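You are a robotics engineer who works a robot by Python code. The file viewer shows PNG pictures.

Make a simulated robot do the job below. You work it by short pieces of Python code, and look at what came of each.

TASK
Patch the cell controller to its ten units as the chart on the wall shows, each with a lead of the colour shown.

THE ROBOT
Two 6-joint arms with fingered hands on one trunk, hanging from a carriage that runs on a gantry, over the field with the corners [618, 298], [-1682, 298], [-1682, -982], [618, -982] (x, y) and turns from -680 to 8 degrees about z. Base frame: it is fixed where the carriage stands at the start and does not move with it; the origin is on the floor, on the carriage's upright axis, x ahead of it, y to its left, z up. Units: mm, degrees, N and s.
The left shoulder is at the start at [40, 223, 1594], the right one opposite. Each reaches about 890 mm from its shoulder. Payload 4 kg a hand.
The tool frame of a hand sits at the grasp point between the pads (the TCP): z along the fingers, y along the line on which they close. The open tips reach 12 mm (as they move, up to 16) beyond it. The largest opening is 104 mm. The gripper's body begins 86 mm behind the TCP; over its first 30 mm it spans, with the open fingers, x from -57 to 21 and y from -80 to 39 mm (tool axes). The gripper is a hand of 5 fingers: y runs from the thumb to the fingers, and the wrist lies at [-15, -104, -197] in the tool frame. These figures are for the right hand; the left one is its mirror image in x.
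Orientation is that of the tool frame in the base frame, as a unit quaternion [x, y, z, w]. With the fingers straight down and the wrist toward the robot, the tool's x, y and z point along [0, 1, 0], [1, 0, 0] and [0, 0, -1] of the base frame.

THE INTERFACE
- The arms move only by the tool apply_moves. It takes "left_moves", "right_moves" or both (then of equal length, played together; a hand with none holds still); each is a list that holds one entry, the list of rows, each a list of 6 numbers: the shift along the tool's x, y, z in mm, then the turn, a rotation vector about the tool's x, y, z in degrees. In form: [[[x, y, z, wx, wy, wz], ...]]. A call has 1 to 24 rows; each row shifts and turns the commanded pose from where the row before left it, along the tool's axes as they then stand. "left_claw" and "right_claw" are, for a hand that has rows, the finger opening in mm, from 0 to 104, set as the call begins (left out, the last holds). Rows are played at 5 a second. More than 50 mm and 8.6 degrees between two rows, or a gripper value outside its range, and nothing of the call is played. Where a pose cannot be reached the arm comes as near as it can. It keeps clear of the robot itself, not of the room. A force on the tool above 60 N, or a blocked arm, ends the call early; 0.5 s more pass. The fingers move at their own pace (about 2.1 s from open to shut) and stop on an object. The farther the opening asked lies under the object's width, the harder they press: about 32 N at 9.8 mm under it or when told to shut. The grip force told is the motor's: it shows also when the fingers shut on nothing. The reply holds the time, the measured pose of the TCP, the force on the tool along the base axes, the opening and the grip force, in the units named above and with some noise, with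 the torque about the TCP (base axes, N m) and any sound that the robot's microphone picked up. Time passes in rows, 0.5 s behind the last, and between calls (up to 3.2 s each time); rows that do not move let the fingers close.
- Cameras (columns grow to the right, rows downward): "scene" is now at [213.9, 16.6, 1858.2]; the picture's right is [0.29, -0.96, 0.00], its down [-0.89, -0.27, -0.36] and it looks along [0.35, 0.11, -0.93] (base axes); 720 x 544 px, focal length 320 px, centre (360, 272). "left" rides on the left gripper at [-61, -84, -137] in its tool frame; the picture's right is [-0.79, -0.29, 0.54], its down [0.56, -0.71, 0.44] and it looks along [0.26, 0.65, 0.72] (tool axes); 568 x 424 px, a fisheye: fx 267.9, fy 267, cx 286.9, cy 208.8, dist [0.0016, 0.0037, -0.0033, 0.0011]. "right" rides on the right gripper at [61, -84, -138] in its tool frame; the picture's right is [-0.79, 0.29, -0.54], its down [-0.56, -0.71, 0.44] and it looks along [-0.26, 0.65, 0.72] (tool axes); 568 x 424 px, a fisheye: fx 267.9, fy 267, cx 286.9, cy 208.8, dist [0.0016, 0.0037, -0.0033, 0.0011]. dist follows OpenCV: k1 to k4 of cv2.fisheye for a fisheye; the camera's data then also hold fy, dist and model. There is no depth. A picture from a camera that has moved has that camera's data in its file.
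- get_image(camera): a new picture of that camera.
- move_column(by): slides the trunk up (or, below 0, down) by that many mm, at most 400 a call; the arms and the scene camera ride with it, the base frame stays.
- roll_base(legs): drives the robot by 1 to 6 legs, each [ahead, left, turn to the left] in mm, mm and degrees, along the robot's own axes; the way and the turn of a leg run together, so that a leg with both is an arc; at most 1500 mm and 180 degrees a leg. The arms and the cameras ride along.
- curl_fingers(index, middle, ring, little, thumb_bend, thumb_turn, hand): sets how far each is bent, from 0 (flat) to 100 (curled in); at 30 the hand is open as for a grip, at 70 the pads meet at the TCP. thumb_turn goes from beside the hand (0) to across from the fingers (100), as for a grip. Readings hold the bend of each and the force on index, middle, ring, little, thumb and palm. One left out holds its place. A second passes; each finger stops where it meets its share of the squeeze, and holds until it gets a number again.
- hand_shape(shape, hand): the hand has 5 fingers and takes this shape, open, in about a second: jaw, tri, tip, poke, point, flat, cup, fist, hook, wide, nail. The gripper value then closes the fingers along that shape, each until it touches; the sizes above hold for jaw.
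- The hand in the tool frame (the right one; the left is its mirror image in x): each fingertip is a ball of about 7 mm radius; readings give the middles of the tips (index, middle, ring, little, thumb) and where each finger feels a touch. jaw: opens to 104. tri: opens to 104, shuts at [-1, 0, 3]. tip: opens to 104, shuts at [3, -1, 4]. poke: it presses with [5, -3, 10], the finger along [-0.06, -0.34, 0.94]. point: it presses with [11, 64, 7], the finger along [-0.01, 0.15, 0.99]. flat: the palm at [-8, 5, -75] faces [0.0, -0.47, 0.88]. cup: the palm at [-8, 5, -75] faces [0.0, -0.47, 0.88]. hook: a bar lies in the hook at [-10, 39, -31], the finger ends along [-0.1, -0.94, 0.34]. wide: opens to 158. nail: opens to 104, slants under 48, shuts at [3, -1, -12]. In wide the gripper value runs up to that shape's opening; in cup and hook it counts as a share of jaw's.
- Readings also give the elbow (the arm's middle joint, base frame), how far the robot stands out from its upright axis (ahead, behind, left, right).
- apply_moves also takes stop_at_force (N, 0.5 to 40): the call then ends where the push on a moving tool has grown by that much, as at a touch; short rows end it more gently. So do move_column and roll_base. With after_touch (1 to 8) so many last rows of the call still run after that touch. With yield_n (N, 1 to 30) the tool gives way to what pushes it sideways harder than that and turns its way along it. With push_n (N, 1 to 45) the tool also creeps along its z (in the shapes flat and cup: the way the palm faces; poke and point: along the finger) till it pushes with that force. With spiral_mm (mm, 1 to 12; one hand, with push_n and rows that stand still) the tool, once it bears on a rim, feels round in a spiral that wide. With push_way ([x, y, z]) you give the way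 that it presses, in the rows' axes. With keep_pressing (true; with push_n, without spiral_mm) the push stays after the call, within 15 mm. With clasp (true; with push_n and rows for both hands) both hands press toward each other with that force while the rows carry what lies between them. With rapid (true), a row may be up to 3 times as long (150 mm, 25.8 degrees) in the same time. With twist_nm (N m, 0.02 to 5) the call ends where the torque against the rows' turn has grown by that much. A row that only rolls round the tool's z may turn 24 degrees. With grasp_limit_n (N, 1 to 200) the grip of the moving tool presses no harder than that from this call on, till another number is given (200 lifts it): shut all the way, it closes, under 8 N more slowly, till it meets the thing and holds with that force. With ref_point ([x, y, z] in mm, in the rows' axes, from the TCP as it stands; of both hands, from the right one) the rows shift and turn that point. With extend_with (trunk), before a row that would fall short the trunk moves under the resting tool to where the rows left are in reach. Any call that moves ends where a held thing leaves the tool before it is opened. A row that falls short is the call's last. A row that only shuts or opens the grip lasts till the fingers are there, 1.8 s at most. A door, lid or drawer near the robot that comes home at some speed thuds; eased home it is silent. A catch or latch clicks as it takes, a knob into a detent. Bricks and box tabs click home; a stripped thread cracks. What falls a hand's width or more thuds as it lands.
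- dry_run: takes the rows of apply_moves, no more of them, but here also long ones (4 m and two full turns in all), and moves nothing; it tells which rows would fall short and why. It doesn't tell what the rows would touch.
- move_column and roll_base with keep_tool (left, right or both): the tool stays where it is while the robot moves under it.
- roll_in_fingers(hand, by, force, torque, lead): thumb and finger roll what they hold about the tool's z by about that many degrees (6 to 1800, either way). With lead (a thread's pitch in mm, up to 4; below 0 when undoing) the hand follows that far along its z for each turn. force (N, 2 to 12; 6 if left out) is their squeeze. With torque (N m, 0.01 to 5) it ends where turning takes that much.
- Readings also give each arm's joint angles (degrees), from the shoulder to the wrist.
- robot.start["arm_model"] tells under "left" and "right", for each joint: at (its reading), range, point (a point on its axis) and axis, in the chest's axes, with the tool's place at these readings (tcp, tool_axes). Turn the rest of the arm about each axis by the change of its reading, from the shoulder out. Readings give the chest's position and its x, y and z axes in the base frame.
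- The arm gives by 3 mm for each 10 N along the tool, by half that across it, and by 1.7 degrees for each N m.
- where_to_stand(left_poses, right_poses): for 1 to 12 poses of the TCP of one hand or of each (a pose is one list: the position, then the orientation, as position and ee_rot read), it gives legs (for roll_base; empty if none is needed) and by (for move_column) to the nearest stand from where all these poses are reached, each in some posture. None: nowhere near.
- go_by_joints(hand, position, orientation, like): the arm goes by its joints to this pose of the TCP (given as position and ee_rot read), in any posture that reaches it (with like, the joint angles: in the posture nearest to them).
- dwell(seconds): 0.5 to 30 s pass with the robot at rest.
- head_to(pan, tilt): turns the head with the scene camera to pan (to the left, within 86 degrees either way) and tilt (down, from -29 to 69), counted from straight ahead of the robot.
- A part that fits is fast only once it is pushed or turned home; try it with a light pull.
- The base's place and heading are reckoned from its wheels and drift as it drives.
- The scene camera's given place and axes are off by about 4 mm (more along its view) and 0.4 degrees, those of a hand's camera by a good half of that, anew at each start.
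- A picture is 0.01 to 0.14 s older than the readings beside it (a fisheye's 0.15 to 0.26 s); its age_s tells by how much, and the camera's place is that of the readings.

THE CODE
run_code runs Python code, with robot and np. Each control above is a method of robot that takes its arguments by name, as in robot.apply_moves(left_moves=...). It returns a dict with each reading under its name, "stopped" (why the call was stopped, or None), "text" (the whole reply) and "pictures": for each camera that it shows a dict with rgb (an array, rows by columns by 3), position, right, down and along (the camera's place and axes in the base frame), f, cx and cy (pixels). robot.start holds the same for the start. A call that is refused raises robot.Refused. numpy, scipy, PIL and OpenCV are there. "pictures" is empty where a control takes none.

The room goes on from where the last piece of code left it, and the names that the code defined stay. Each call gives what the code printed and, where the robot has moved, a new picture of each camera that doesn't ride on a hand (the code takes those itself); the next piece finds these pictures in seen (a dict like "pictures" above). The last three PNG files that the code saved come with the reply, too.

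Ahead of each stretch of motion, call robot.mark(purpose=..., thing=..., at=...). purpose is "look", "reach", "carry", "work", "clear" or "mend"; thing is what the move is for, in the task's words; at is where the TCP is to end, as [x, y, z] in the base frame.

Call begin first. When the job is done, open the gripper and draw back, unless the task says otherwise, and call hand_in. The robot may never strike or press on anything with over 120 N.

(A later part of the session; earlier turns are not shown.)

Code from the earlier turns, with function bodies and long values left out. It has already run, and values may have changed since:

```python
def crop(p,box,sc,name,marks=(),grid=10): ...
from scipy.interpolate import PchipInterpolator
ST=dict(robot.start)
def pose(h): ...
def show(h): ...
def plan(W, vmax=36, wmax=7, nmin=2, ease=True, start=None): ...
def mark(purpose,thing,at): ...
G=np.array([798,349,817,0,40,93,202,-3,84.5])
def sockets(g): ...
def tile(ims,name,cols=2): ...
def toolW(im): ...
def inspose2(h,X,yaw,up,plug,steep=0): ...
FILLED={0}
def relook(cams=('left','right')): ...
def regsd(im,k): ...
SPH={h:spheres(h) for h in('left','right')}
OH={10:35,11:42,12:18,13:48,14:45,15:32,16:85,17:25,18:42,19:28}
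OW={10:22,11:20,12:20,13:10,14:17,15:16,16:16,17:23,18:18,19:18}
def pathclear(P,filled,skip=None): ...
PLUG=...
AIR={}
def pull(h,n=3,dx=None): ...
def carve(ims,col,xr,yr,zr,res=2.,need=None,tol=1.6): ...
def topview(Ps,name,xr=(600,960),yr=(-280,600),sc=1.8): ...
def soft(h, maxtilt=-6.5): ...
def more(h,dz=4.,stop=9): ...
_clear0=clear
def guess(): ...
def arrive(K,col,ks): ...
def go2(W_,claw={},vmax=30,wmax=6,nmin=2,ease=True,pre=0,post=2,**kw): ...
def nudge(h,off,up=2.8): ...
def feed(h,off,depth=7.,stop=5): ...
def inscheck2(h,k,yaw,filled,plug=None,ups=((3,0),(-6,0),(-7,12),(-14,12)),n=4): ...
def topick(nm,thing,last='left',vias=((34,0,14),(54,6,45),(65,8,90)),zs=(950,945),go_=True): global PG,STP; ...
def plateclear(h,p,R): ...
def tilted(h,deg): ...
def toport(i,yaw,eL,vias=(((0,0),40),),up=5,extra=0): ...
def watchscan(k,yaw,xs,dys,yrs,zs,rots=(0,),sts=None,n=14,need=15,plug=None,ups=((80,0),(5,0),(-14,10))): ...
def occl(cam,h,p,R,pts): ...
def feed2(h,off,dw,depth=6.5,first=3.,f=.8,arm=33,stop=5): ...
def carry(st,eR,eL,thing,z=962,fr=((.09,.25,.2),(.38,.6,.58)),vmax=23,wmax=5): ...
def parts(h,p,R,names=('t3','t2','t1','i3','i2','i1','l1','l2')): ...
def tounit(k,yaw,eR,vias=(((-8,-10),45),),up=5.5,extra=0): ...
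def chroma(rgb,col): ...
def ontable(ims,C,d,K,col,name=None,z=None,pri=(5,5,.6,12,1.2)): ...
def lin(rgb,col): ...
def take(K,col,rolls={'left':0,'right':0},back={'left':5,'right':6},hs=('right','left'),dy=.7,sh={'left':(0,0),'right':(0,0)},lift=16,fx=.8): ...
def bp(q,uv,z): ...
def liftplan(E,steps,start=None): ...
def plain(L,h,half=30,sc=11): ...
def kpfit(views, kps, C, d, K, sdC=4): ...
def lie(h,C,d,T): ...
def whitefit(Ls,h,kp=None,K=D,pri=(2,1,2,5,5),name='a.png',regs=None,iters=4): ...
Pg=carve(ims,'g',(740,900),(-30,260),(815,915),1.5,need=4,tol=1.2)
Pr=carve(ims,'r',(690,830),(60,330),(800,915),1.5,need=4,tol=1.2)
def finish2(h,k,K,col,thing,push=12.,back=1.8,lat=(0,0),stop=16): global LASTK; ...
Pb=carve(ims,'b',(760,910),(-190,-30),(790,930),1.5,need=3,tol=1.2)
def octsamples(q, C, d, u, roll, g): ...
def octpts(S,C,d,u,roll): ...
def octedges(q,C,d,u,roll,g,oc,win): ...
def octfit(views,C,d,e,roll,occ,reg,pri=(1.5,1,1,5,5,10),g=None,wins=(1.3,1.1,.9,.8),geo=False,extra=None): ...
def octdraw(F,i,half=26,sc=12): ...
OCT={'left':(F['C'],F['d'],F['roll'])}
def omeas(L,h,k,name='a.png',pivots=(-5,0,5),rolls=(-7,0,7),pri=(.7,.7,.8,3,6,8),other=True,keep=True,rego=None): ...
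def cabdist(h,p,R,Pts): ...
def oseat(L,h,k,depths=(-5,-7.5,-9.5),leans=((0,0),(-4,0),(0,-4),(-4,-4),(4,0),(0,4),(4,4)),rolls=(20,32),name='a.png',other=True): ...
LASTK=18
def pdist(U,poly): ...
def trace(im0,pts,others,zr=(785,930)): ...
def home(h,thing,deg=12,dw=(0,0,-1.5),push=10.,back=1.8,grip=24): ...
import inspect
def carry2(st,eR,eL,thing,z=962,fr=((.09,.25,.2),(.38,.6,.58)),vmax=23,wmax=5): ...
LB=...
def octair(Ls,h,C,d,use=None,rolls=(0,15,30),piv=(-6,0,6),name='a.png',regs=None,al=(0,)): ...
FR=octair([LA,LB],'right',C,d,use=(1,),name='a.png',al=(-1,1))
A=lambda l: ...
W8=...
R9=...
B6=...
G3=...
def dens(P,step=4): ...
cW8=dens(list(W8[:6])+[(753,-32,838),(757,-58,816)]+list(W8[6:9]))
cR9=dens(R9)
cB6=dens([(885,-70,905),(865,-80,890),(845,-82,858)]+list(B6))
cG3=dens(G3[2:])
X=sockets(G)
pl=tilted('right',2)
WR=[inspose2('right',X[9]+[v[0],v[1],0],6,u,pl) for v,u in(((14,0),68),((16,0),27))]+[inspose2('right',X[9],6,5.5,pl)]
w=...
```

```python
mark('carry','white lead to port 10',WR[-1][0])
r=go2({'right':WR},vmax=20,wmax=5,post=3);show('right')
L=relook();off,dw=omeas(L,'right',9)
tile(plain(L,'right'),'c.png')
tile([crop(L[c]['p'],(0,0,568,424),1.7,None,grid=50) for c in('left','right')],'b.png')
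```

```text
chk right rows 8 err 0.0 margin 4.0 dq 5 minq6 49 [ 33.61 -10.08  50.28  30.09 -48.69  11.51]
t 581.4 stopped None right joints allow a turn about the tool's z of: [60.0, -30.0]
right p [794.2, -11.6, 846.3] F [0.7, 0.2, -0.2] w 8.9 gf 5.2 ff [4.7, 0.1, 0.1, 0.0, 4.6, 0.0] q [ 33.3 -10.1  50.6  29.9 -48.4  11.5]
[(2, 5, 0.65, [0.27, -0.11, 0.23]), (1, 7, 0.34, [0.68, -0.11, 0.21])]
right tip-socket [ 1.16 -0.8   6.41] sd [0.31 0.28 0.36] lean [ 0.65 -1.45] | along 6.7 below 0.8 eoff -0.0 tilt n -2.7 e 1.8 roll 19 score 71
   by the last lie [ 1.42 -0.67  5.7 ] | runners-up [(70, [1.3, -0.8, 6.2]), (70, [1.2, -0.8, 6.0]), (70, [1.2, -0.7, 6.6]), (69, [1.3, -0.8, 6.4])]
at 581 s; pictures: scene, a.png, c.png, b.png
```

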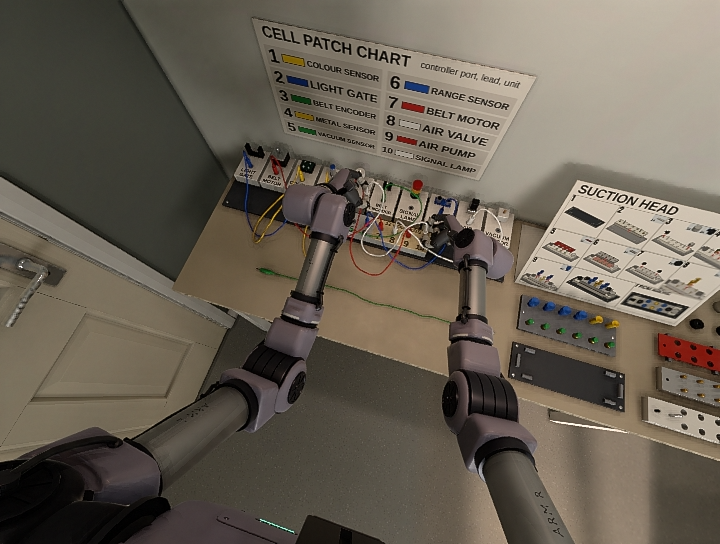

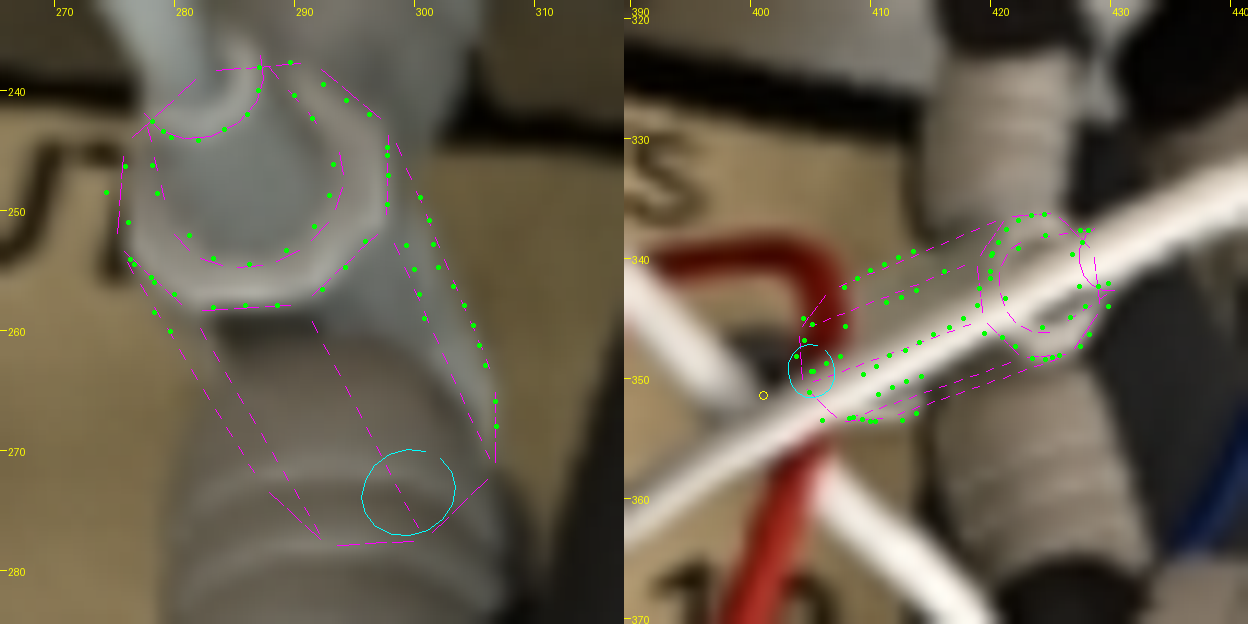

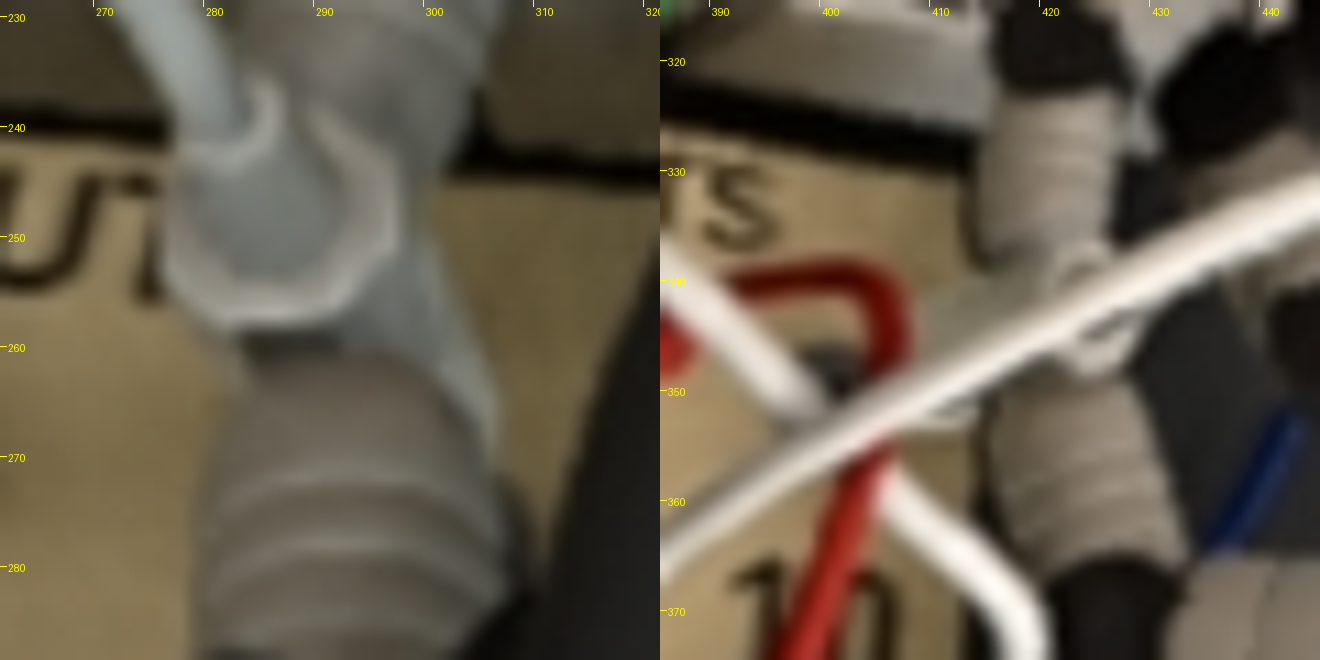

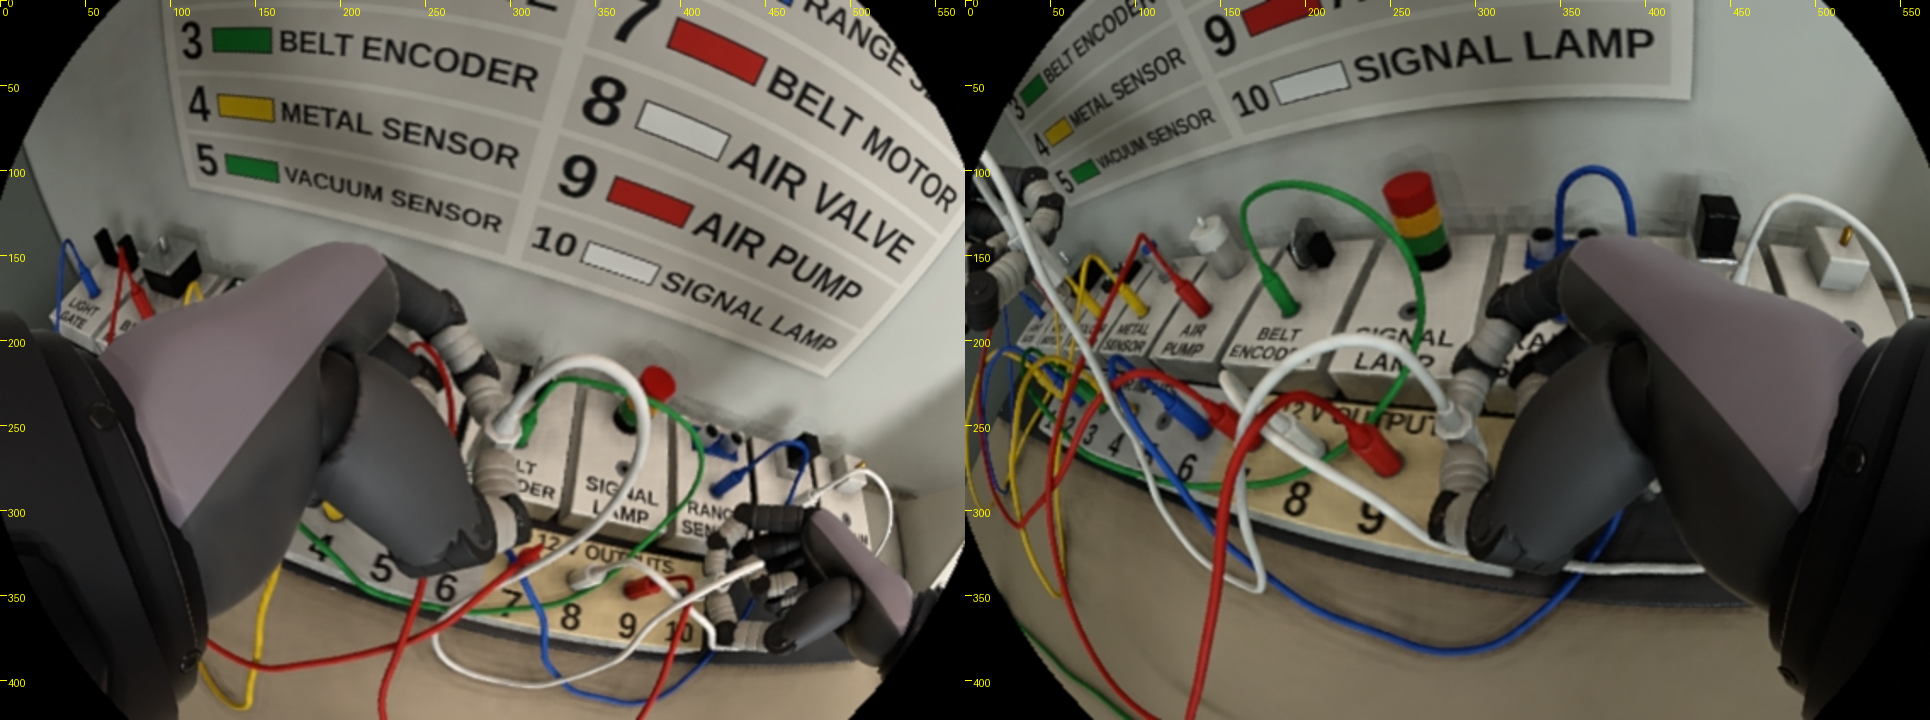

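```python
print(sockets(G)[9],X[9],L['left']['obs'],L['right']['obs'],list(L['right']['lab']),list(L['left']['lab']),regsd(L['right'],9),regsd(L['left'],9))
OCT['right']=(FR['C'],FR['d'],FR['roll']);PLUG['right']=(FR['C']+24.5*FR['d'],FR['d']);AIR['right']=PLUG['right']
def bylie(L,h,k):
    p,R=toolW(L[h]);C,d,ro=OCT[h];o=p+R@(C+24.5*d)-sockets(G)[k];print('by lie',o,'lean',np.degrees((R@d)[:2]));return o,R@d
bylie(L,'right',9)
for _ in range(2):
    L2=relook();bylie(L2,'right',9)
```

```text
[795.69 -17.   820.28] [795.69 -17.   820.28] {16: array([367.  , 275.51]), 19: array([497.83, 305.62])} {4: array([116.7 , 247.43])} [8, 9, 10, 22, 23, 25, 27] [24, 25, 27, 13, 28] 0.25 0.25
by lie [ 1.42 -0.67  5.7 ] lean [ 0.54 -2.06]
[(2, 5, 0.78, [0.06, -0.11, 0.12]), (1, 7, 0.27, [0.53, -0.03, 0.14])]
by lie [ 1.45 -0.75  5.72] lean [ 0.53 -2.04]
[(2, 5, 0.72, [-0.0, -0.11, 0.05]), (1, 7, 0.34, [0.47, -0.01, 0.15])]
by lie [ 1.51 -0.79  5.72] lean [ 0.52 -2.04]
at 581 s; pictures: none, as the robot has not moved
```

```python
mark('work','white plug into port 10',pose('right')[0]+[0,0,-16])
nudge('right',np.array([1.45,-.75,5.7]),2.4)
L=relook();off,dw=bylie(L,'right',9)
L=relook();off,dw=bylie(L,'right',9);omeas(L,'right',9,keep=False,other=False,pivots=(0,),rolls=(0,))
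```

```text
t 582.7 stopped None right joints allow a turn about the tool's z of: [60.0, -30.0]
right p [792.7, -11.5, 843.4] F [-0.7, 0.2, -0.5] w 8.9 gf 5.4 ff [4.5, 0.1, 0.0, 0.1, 4.5, 0.0] q [ 33.2 -10.2  50.3  30.  -48.   11.3]
[(2, 6, 0.39, [-0.02, -0.05, 0.12]), (2, 7, 0.28, [0.67, 0.58, 0.28])]
by lie [ 0.73 -0.7   3.09] lean [ 0.45 -2.05]
[(2, 6, 0.3, [-0.1, -0.09, 0.11]), (2, 7, 0.26, [0.63, 0.57, 0.21])]
by lie [ 0.67 -0.76  3.14] lean [ 0.44 -2.05]
right tip-socket [ 0.35 -0.87  2.35] sd [0.63 0.41 0.58] lean [-0.45 -2.08] | along 8.2 below 1.1 eoff 0.5 tilt n -3.2 e 0.7 roll 16 score 33
   by the last lie [ 0.67 -0.76  3.14] | runners-up [(33, [0.4, -0.9, 2.7])]
at 583 s; pictures: scene, a.png
```

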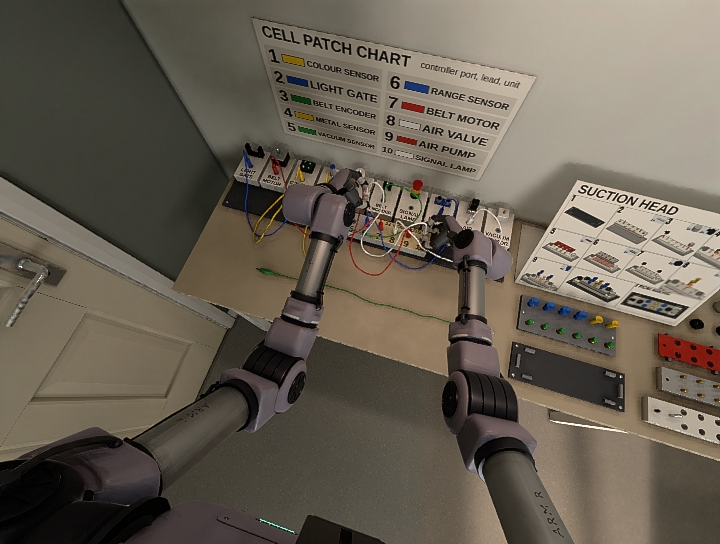

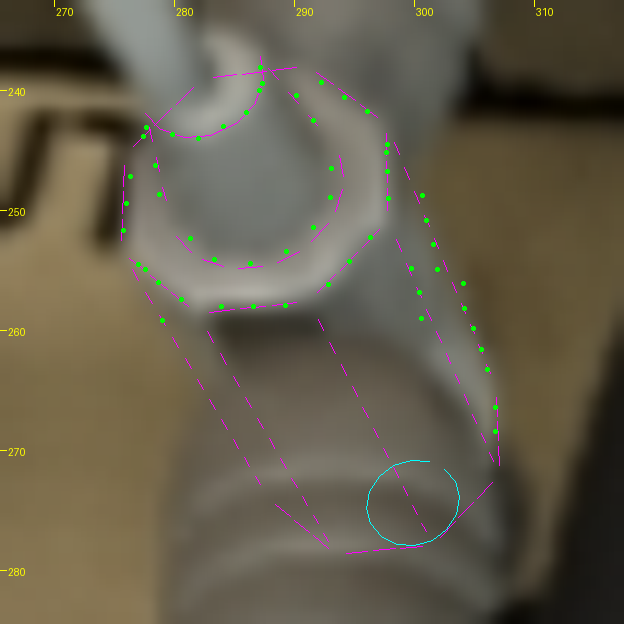

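```python
feed('right',np.array([.6,-.8,2.9]),5.5)
L=relook();bylie(L,'right',9);off,dw=omeas(L,'right',9,keep=False,other=False,pivots=(-6,-3,0),rolls=(0,),name=None)
tile(plain(L,'right'),'a.png');print(ST['right_fingertips'][0],ST['right_fingertips'][4],ST['right_touch'])
```

```text
t 584.6 stopped None right joints allow a turn about the tool's z of: [60.0, -20.0]
right p [793.1, -8.9, 836.4] F [-0.1, -0.6, 2.6] w 8.9 gf 10.7 ff [7.7, 0.0, 0.0, 0.0, 7.1, 0.0] q [ 33.7 -10.2  48.2  30.9 -46.5  10.1]
went 7.0 of 8.4
[(2, 6, 0.59, [-0.08, 0.02, 0.07]), (2, 7, 0.4, [-0.02, -0.43, -0.08])]
by lie [ 0.05  1.61 -3.88] lean [ 0.62 -2.03]
right tip-socket [ 1.09  0.59 -4.15] sd [0.54 0.36 0.58] lean [ 1.82 -3.9 ] | along 7.4 below 1.4 eoff 0.5 tilt n -5.2 e 2.6 roll 16 score 35
   by the last lie [ 0.05  1.61 -3.88] | runners-up [(35, [0.9, 0.5, -4.0]), (35, [0.9, 0.5, -3.9]), (33, [0.6, 0.3, -3.9])]
[6.9, 10.2, -12.3] [-0.3, -12.5, -14.2] [[4.0, 5.3, -10.2], None, None, None, [1.1, -7.7, -12.4]]
at 585 s; pictures: scene, a.png
```

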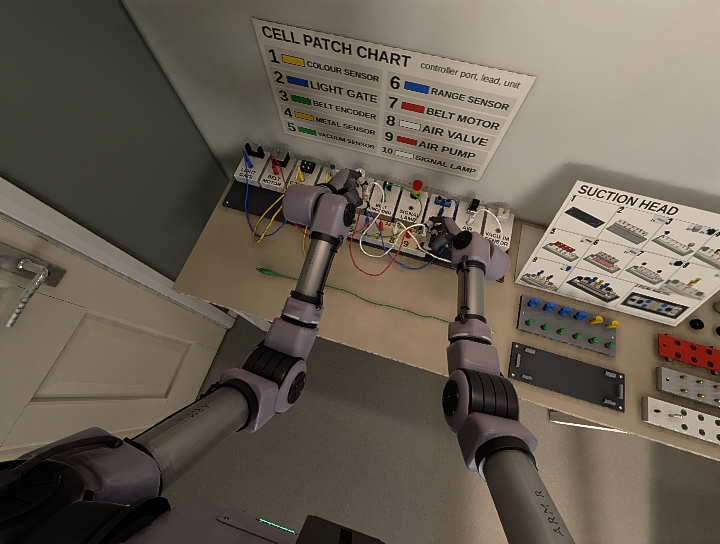

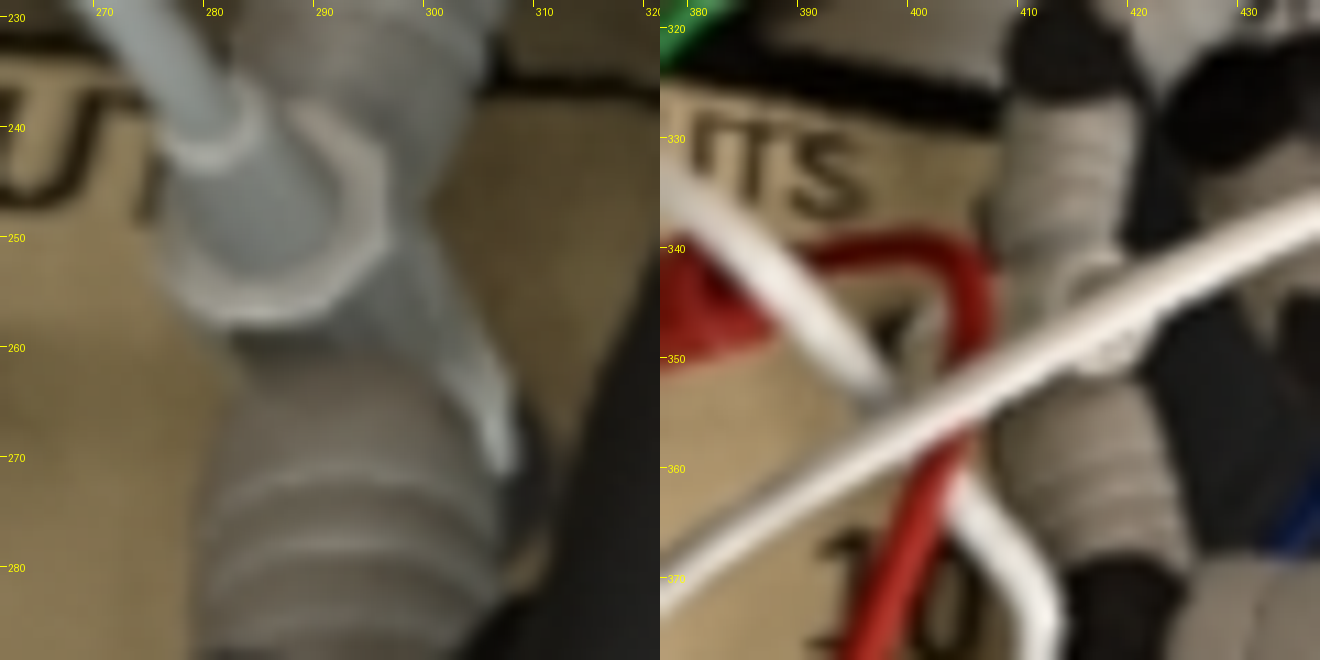

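```python
def finishw(h,k,thing,deg=7,dw=(0,0,-1.2),push=11.):
    global LASTK
    sn=home(h,thing,deg,dw,push)
    if not sn and ST[h+'_force'][2]<15: sn=more(h,3.5)
    if sn:
        mark('work','light pull on the '+thing.replace(' into ',' in '),pose(h)[0]+[0,0,2]);pull(h);FILLED.add(k);LASTK=k
    return sn,relook()
sn,L=finishw('right',9,'white plug into port 10',7,(.3,-1.5,-1.2),11)
F=oseat(L,'right',9,depths=(-7.5,-9.5),leans=((0,0),(-4,0),(0,-4),(0,4)),rolls=(18,28),other=False,name='c.png')
tile(plain(L,'right'),'a.png')
tile([crop(L[c]['p'],(0,0,568,424),1.7,None,grid=50) for c in('left','right')],'b.png')
```

```text
chk right rows 2 err 0.0 margin 3.4 dq 6 minq6 47 [ 32.75 -12.47  50.23  19.88 -46.51  13.29]
t 585.4 stopped None right joints allow a turn about the tool's z of: [50.0, -30.0]
right p [795.0, -10.8, 833.9] F [-1.5, 2.0, 5.2] w 8.3 gf 24.1 ff [20.3, 0.1, 0.0, 0.0, 21.5, 0.0] q [ 33.2 -12.4  49.4  20.4 -46.3  13.5]
t 587.2 stopped None right joints allow a turn about the tool's z of: [50.0, -30.0] | heard: snap
right p [796.1, -12.4, 827.3] F [-1.6, 1.3, 12.4] w 9.3 gf 24.5 ff [22.1, 0.0, 0.2, 0.0, 23.9, 0.1] q [ 33.6 -12.1  47.3  21.4 -44.6  12.3]
went 6.6 SNAP
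t 588.6 stopped None right joints allow a turn about the tool's z of: [60.0, -30.0]
right p [791.4, -12.5, 831.1] F [0.7, 1.6, -3.4] w 4.8 gf 12.8 ff [13.4, 0.0, 0.0, 0.0, 12.7, 0.1] q [ 32.9 -12.2  49.4  20.5 -46.2  13.2]
pull: rose 3.8 mean [1.37, 1.15, -3.8]
[(2, 6, 1.01, [-0.12, -0.13, 0.13]), (2, 9, 0.73, [0.17, -0.07, -0.68])]
front face - socket [ 0.03  0.05 -0.01] lean [-0.36 -2.07] along 6.0 below 0.2 eoff 1.6 tilt n 3.4 e 0.9 score 22 [(23, 0.2, [-1.0, -2.0]), (22, -0.4, [-1.0, -2.0]), (21, 0.7, [-0.0, -1.0]), (19, -0.5, [1.0, -5.0]), (19, -0.4, [-1.0, -1.0])]
at 589 s; pictures: scene, c.png, a.png, b.png
```

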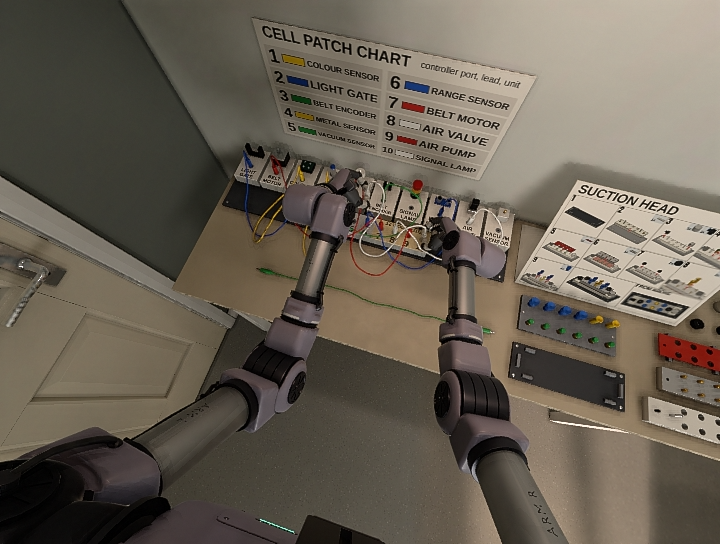

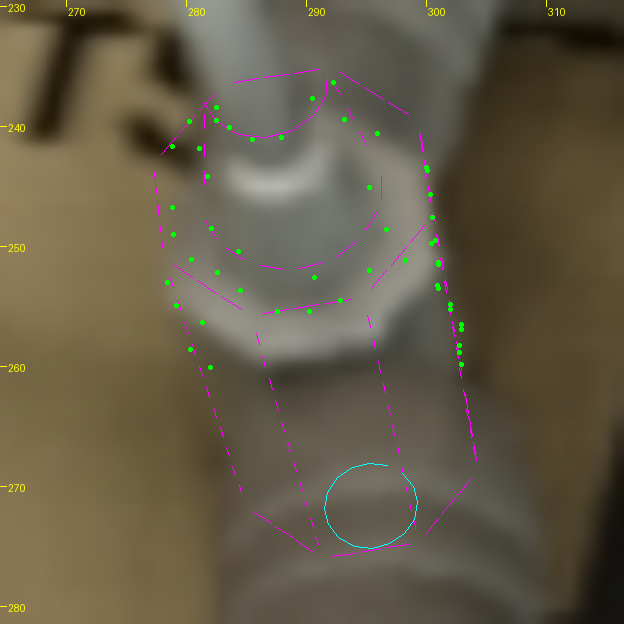

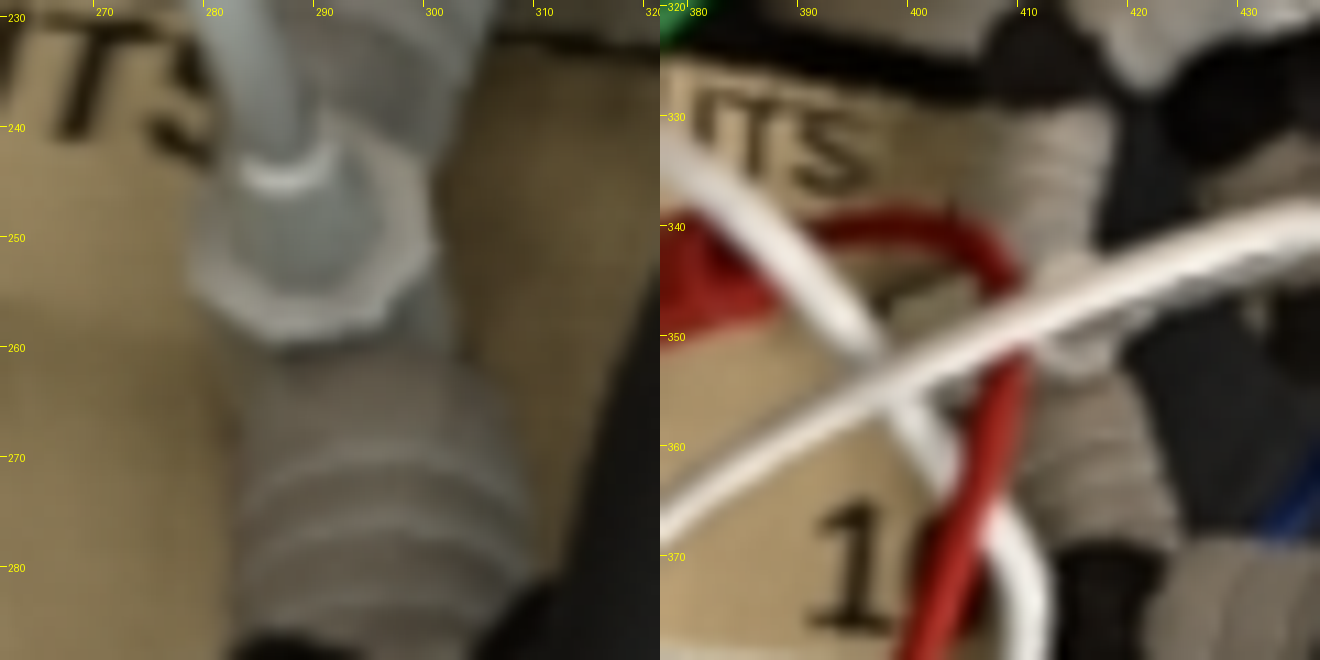

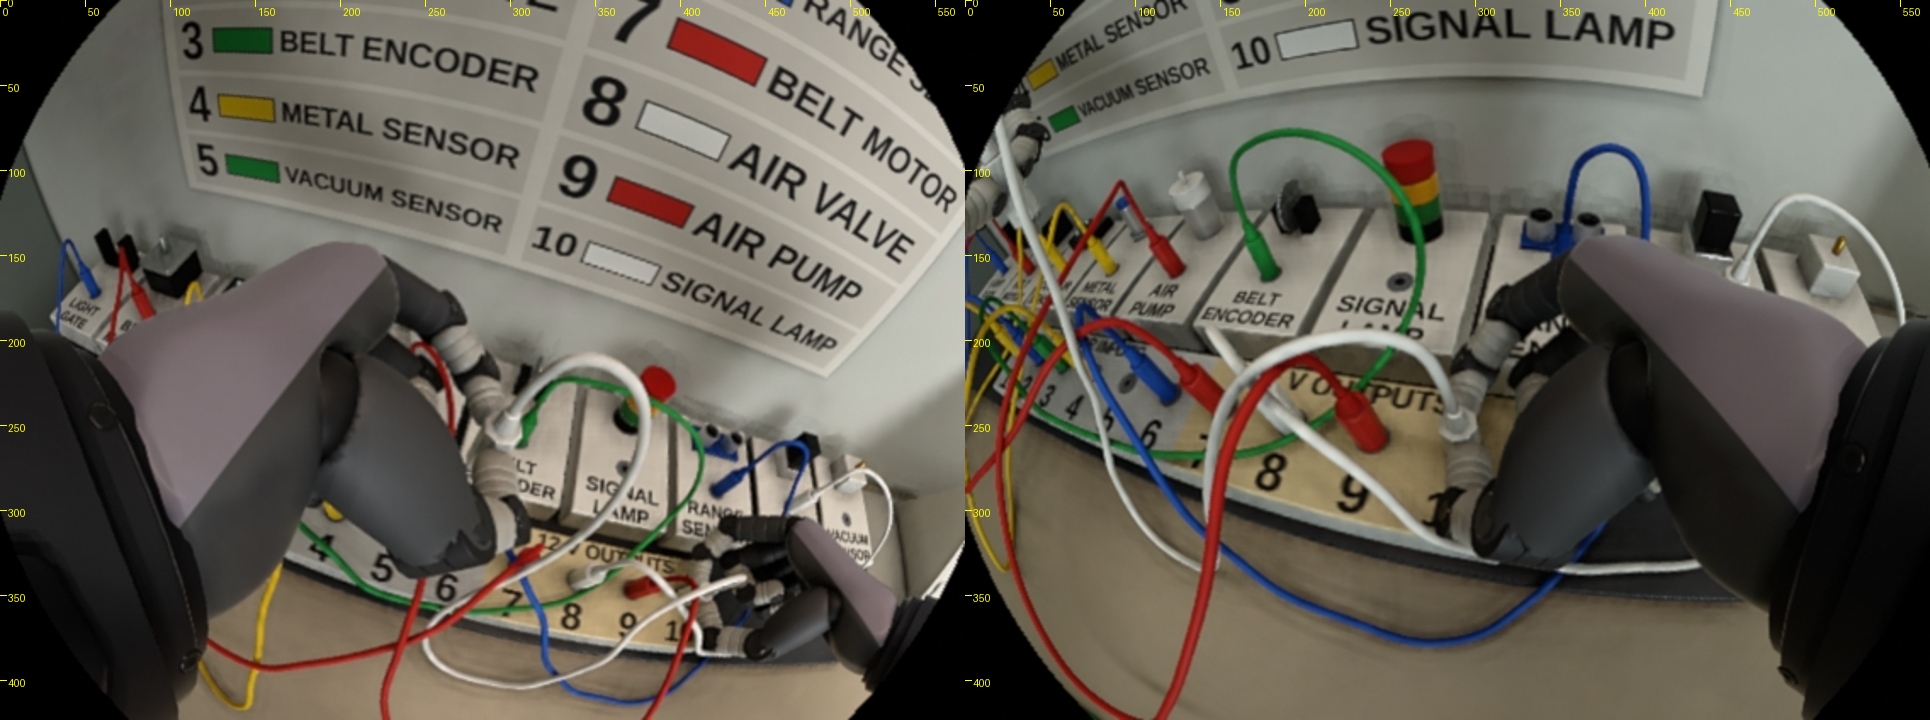

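```python
Pg=carve([L['left'],L['right'],L['scene'],LB['right']],'g',(740,910),(-10,290),(818,935),need=3,tol=1.3)
Pb=carve([L['left'],L['right'],L['scene'],LB['left']],'b',(740,910),(-120,-20),(790,935),need=3,tol=1.3)
Pr=carve([L['left'],L['right'],L['scene']],'r',(640,910),(0,260),(790,935),need=3,tol=1.3)
topview([(Pg,(0,255,0)),(Pb,(80,120,255)),(Pr,(255,60,60))],'a.png',xr=(650,960),yr=(-150,320),sc=2.6)
for yaw in (36,40,44,48): print(yaw,inscheck2('left',16,yaw,FILLED,tilted('left',1),((3,0),(-4,0),(-9.5,7))))
w=inspose2('left',X[16],44,0,tilted('left',1));print(X[16]);parts('left',*w,names=sorted(set(SPH['left'][2])))
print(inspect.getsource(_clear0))
```

```text
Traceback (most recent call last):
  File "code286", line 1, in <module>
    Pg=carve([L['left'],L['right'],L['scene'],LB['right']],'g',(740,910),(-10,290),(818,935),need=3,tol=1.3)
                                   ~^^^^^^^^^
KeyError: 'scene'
at 589 s; pictures: none, as the robot has not moved
```

```python
L=relook(('left','right','scene'))
Pg=carve([L['left'],L['right'],L['scene'],LB['right']],'g',(740,910),(-10,290),(818,935),need=3,tol=1.3)
Pb=carve([L['left'],L['right'],L['scene'],LB['left']],'b',(740,910),(-120,-20),(790,935),need=3,tol=1.3)
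Pr=carve([L['left'],L['right'],L['scene']],'r',(640,910),(0,260),(790,935),need=3,tol=1.3)
topview([(Pg,(0,255,0)),(Pb,(80,120,255)),(Pr,(255,60,60))],'a.png',xr=(650,960),yr=(-150,320),sc=2.6)
for yaw in (36,40,44,48): print(yaw,inscheck2('left',16,yaw,FILLED,tilted('left',1),((3,0),(-4,0),(-9.5,7))))
w=inspose2('left',X[16],44,0,tilted('left',1));print(X[16]);parts('left',*w,names=sorted(set(SPH['left'][2])))
```

```text
[(2, 6, 1.03, [-0.13, -0.14, 0.13]), (2, 9, 0.74, [0.17, -0.08, -0.67]), (2, 0, 0.17, [-0.03, -0.03, 0.03])]
36 [('units', (4.7, 'l1')), ('orn16', (5.5, 'i2')), ('plug15', (9.6, 'r1')), ('plug6', (18.1, 'p3'))]
40 [('units', (4.7, 'l1')), ('orn16', (7.5, 'i2')), ('plug6', (14.3, 'p3')), ('plug15', (14.5, 'r1'))]
44 [('units', (4.7, 'l1')), ('orn16', (9.5, 'i2')), ('plug6', (10.9, 'p3')), ('ctrl', (15.0, 'l2'))]
48 [('units', (4.7, 'l1')), ('plug6', (7.7, 'p3')), ('orn16', (11.6, 'i2')), ('ctrl', (13.4, 'l2'))]
[886.92  37.33 820.28]
cam [808.  16. 990.] [ 783.   17. 1003.] r 24.0
i1 [907.  82. 866.] [882.  96. 895.] r 10.0
i2 [905.  60. 853.] [907.  82. 866.] r 8.5
i3 [894.  45. 851.] [905.  60. 853.] r 7.5
l1 [852.  90. 838.] [840. 119. 858.] r 9.5
l2 [840.  75. 842.] [852.  90. 838.] r 8.5
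l3 [828.  79. 854.] [840.  75. 842.] r 7.5
m1 [880.  71. 854.] [868. 101. 878.] r 9.5
m2 [868.  56. 857.] [880.  71. 854.] r 8.5
m3 [856.  61. 870.] [868.  56. 857.] r 7.5
p1 [871.  95. 897.] [782.  66. 952.] r 15.0
p2 [853. 106. 882.] [770.  73. 939.] r 15.0
p3 [835. 117. 866.] [758.  80. 925.] r 15.0
r1 [866.  81. 845.] [854. 110. 867.] r 9.5
r2 [854.  65. 849.] [866.  81. 845.] r 8.5
r3 [842.  70. 861.] [854.  65. 849.] r 7.5
t1 [837.  28. 883.] [830.  57. 915.] r 15.0
t2 [864.  17. 853.] [837.  28. 883.] r 11.0
t3 [878.  32. 851.] [864.  17. 853.] r 9.0
wrist [759.  67. 949.] [718.  57. 980.] r 42.0
at 589 s; pictures: a.png
```

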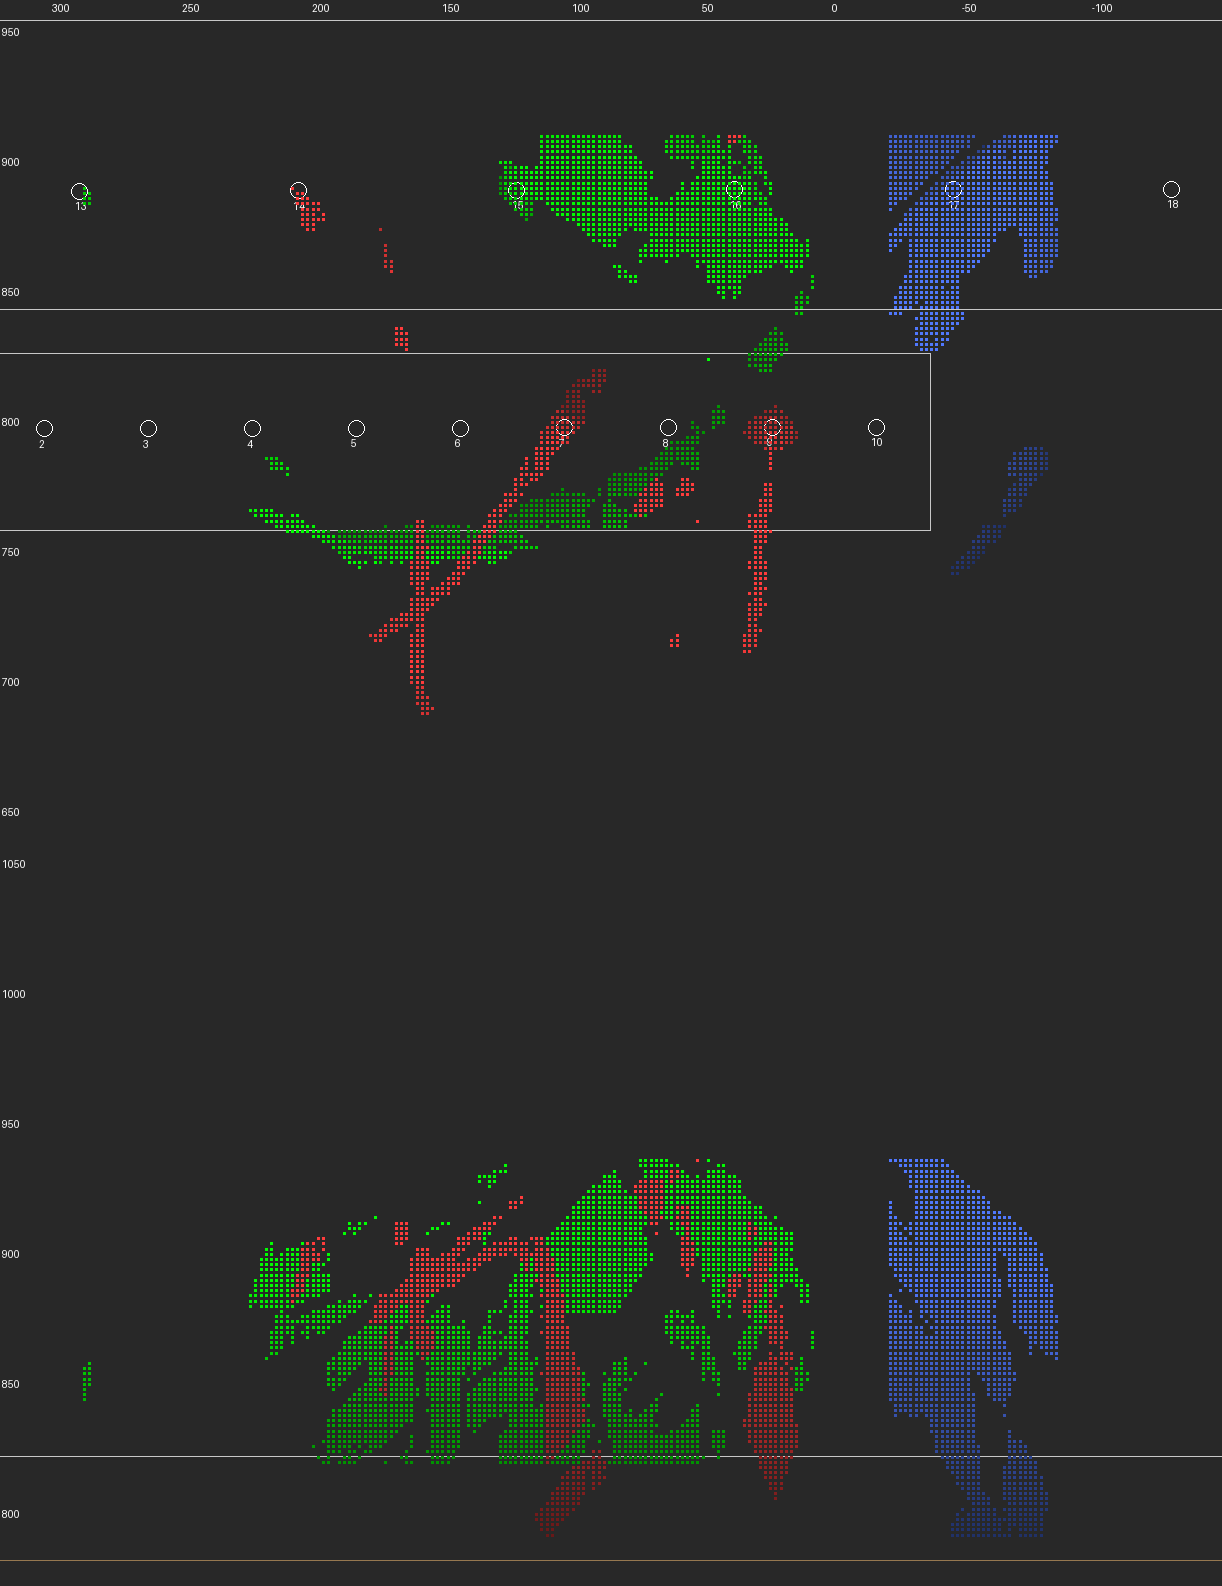

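```python
gr=A([(178,159),(166.5,132),(157.6,103),(160,92),(167.6,84),(191,77),(220,81),(247,99),(263.5,129),(268,159),(263,188),(250,209),(231,228)])
gs=A([(385,187),(390,184),(400,186),(410,191),(417,197),(420,203),(420,210),(416,218),(411,224),(405,230)])
G3=trace(L['left'],[(322,228),(332,222),(345,223),(359,226),(382,234),(403,247),(412,268),(406,291),(388,312),(371,327)],[(L['right'],gr),(L['scene'],gs)],zr=(820,930))
B6t=trace(L['left'],[(447,270),(458,262),(468,260),(473,266),(470,280)],[(L['right'],A([(353,135),(356,105),(364,91),(378,86),(392,92),(399,108),(401,138)]))],zr=(840,930))
# quasi-static rod
def rodsolve(Y,ds,Lg,sph=None,Y0=None,mu=.5,it=40,boxes=None,pil=None,rc=1.8):
    n=len(Y);EI=Lg**3;Y=Y.copy();Y0=Y.copy() if Y0 is None else Y0;free=np.arange(6,3*n-6)
    D2=np.zeros((n-2,n));ii=np.arange(n-2);D2[ii,ii]=1;D2[ii,ii+1]=-2;D2[ii,ii+2]=1
    KB=np.kron(D2.T@D2*EI/ds**3,np.eye(3));ks=3e3;kc=1.5e3
    for _ in range(it):
        g=(KB@Y.ravel()).reshape(n,3);g[:,2]+=ds;H=KB.copy()
        E=np.diff(Y,axis=0);l=np.linalg.norm(E,axis=1);t=E/l[:,None];f=ks*(l-ds);g[1:]+=f[:,None]*t;g[:-1]-=f[:,None]*t
        for i in range(n-1):
            M=ks*np.outer(t[i],t[i])+max(f[i],0)/l[i]*(np.eye(3)-np.outer(t[i],t[i]));a=slice(3*i,3*i+3);b=slice(3*i+3,3*i+6)
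            H[a,a]+=M;H[b,b]+=M;H[a,b]-=M;H[b,a]-=M
        def con(i,pen,nr,mv):
            a=slice(3*i,3*i+3);g[i]-=kc*pen*nr;H[a,a]+=kc*np.outer(nr,nr)
            Pt=np.eye(3)-np.outer(nr,nr);d=Pt@(Y[i]-Y0[i]-mv);k=mu*kc*pen/np.sqrt(d@d+.04);g[i]+=k*d;H[a,a]+=k*Pt
        for lo,hi in boxes:
            dd=Y-np.clip(Y,lo,hi);nd=np.linalg.norm(dd,axis=1)
            for i in np.where(nd<rc)[0]: con(i,rc-nd[i] if nd[i]>0 else rc+hi[2]-Y[i,2],dd[i]/nd[i] if nd[i]>0 else np.array([0,0,1.]),0)
        for C,Rr,mv in [pil]+([sph] if sph is not None else []):
            dd=Y[:,None]-C[None];nd=np.linalg.norm(dd,axis=2);pe=Rr[None]+rc-nd;j=pe.argmax(1)
            for i in np.where(pe[np.arange(n),j]>0)[0]: con(i,pe[i,j[i]],dd[i,j[i]]/nd[i,j[i]],mv[j[i]])
        dx=-np.linalg.solve(H[np.ix_(free,free)]+1.*np.eye(len(free)),g.ravel()[free]);m=np.abs(dx).max();dx*=min(1,.8/m)
        Y.ravel()[free]+=dx
        if m<.02: break
    return Y
BOX=[(A([841,-253,700]),A([952,579,820.3])),(A([756,-38,700]),A([824,364,820.3])),(A([400,-700,600]),A([975,700,780.])),(A([749,-260,700]),A([960,590,788.]))]
def pillars(ks):
    C=[];Rr=[]
    for k in ks:
        for z in np.arange(820,852,3): C.append([X[k][0],X[k][1],z]);Rr.append(6.3)
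    for z in np.arange(820,900,4): C.append([930,37,z]);Rr.append(12)
    C=A(C);return C,A(Rr),np.zeros_like(C)
def resamp(P,ds,Ltot=None):
    P=A(P);s=np.r_[0,np.cumsum(np.linalg.norm(np.diff(P,axis=0),axis=1))];f=PchipInterpolator(s,P);Q=f(np.linspace(0,s[-1],2000));s=np.r_[0,np.cumsum(np.linalg.norm(np.diff(Q,axis=0),axis=1))]
    n=int(round((Ltot or s[-1])/ds));print('length',s[-1]);return np.array([np.interp(np.linspace(0,s[-1],n+1),s,Q[:,k]) for k in range(3)]).T
print(OH,OW)
```

```text
[890. 119. 884.] [0.4 0.4] z range 882.0 885.0
[891. 113. 897.] [0.5 1.2] z range 896.0 899.0
[887. 102. 906.] [0.3 0.7] z range 905.0 907.0
[884.  89. 911.] [0.1 0.7] z range 910.0 912.0
[878.  66. 916.] [0.2 1. ] z range 913.0 918.0
[870.  43. 916.] [0.5 1.1] z range 910.0 919.0
[865.  18. 894.] [0.1 0.9] z range 893.0 895.0
[851.   9. 868.] [0.6 0.7] z range 867.0 869.0
[834.  17. 841.] [0.1 0.7] z range 840.0 842.0
[817.  31. 829.] [0.6 0.4] z range 828.0 830.0
[887. -47. 878.] [0.4] z range 877.0 878.0
[918. -86. 861.] [0.1] z range 860.0 896.0
[890. -60. 904.] [0.3] z range 889.0 905.0
[878. -60. 910.] [0.1] z range 900.0 911.0
[875. -77. 887.] [0.4] z range 886.0 913.0
{10: 35, 11: 42, 12: 18, 13: 48, 14: 45, 15: 32, 16: 85, 17: 25, 18: 42, 19: 28} {10: 22, 11: 20, 12: 20, 13: 8, 14: 14, 15: 15, 16: 13, 17: 21, 18: 15, 19: 15}
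at 589 s; pictures: none, as the robot has not moved
```

```python
import time
try:
    import matplotlib;matplotlib.use('Agg');import matplotlib.pyplot as plt;HAVEPLT=True
except Exception as e: HAVEPLT=False;print(e)
path=[(887,121,852),(887,121,862)]+[tuple(p) for p in G3]+[(800,45,823),(782,64,822.5),(768,95,822.5),(757,135,826),(753,175,845),(758,205,872),(770,235,897),(788,257,890),(795,263,862),(795,263,852)]
PIL_=pillars([0,1,2,3,5,6,7,8,9,17])
Yi=resamp(path,8.);ds=np.linalg.norm(np.diff(Yi,axis=0),axis=1).mean()
Yi[0]=(887,121,860-ds);Yi[1]=(887,121,860);Yi[-1]=(795,263,860-ds);Yi[-2]=(795,263,860)
for Lg in (60,80,110,150):
    t=time.time();Y=Yi.copy()
    for _ in range(6): Y=rodsolve(Y,ds,Lg,boxes=BOX,pil=PIL_,it=60)
    Yd=dens(Y,1);print(Lg,np.round([np.linalg.norm(Yd-g,axis=1).min() for g in G3]),np.round(Y[[6,10,14,18,22,26]]).tolist(),round(time.time()-t,1))
```

```text
No module named 'matplotlib'
length 571.0529150592062
60 [10. 18. 26. 33. 47. 63. 65. 45. 19.  8.] [[901.0, 97.0, 884.0], [914.0, 68.0, 877.0], [916.0, 41.0, 860.0], [905.0, 19.0, 841.0], [880.0, 6.0, 827.0], [849.0, 7.0, 822.0]] 0.4
80 [ 7. 11. 16. 21. 31. 43. 40. 32. 15.  6.] [[895.0, 101.0, 891.0], [904.0, 72.0, 898.0], [905.0, 42.0, 888.0], [897.0, 18.0, 868.0], [877.0, 7.0, 847.0], [850.0, 10.0, 831.0]] 0.3
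110 [ 6.  8.  8.  9. 13. 19. 12.  7.  9. 12.] [[889.0, 104.0, 894.0], [890.0, 76.0, 908.0], [887.0, 45.0, 906.0], [877.0, 20.0, 891.0], [860.0, 6.0, 868.0], [838.0, 6.0, 846.0]] 0.3
150 [ 5.  5.  5.  6. 11. 13.  5.  9. 18. 20.] [[889.0, 107.0, 895.0], [890.0, 82.0, 913.0], [887.0, 52.0, 916.0], [877.0, 25.0, 906.0], [860.0, 9.0, 887.0], [838.0, 6.0, 866.0]] 0.8
at 589 s; pictures: none, as the robot has not moved
```

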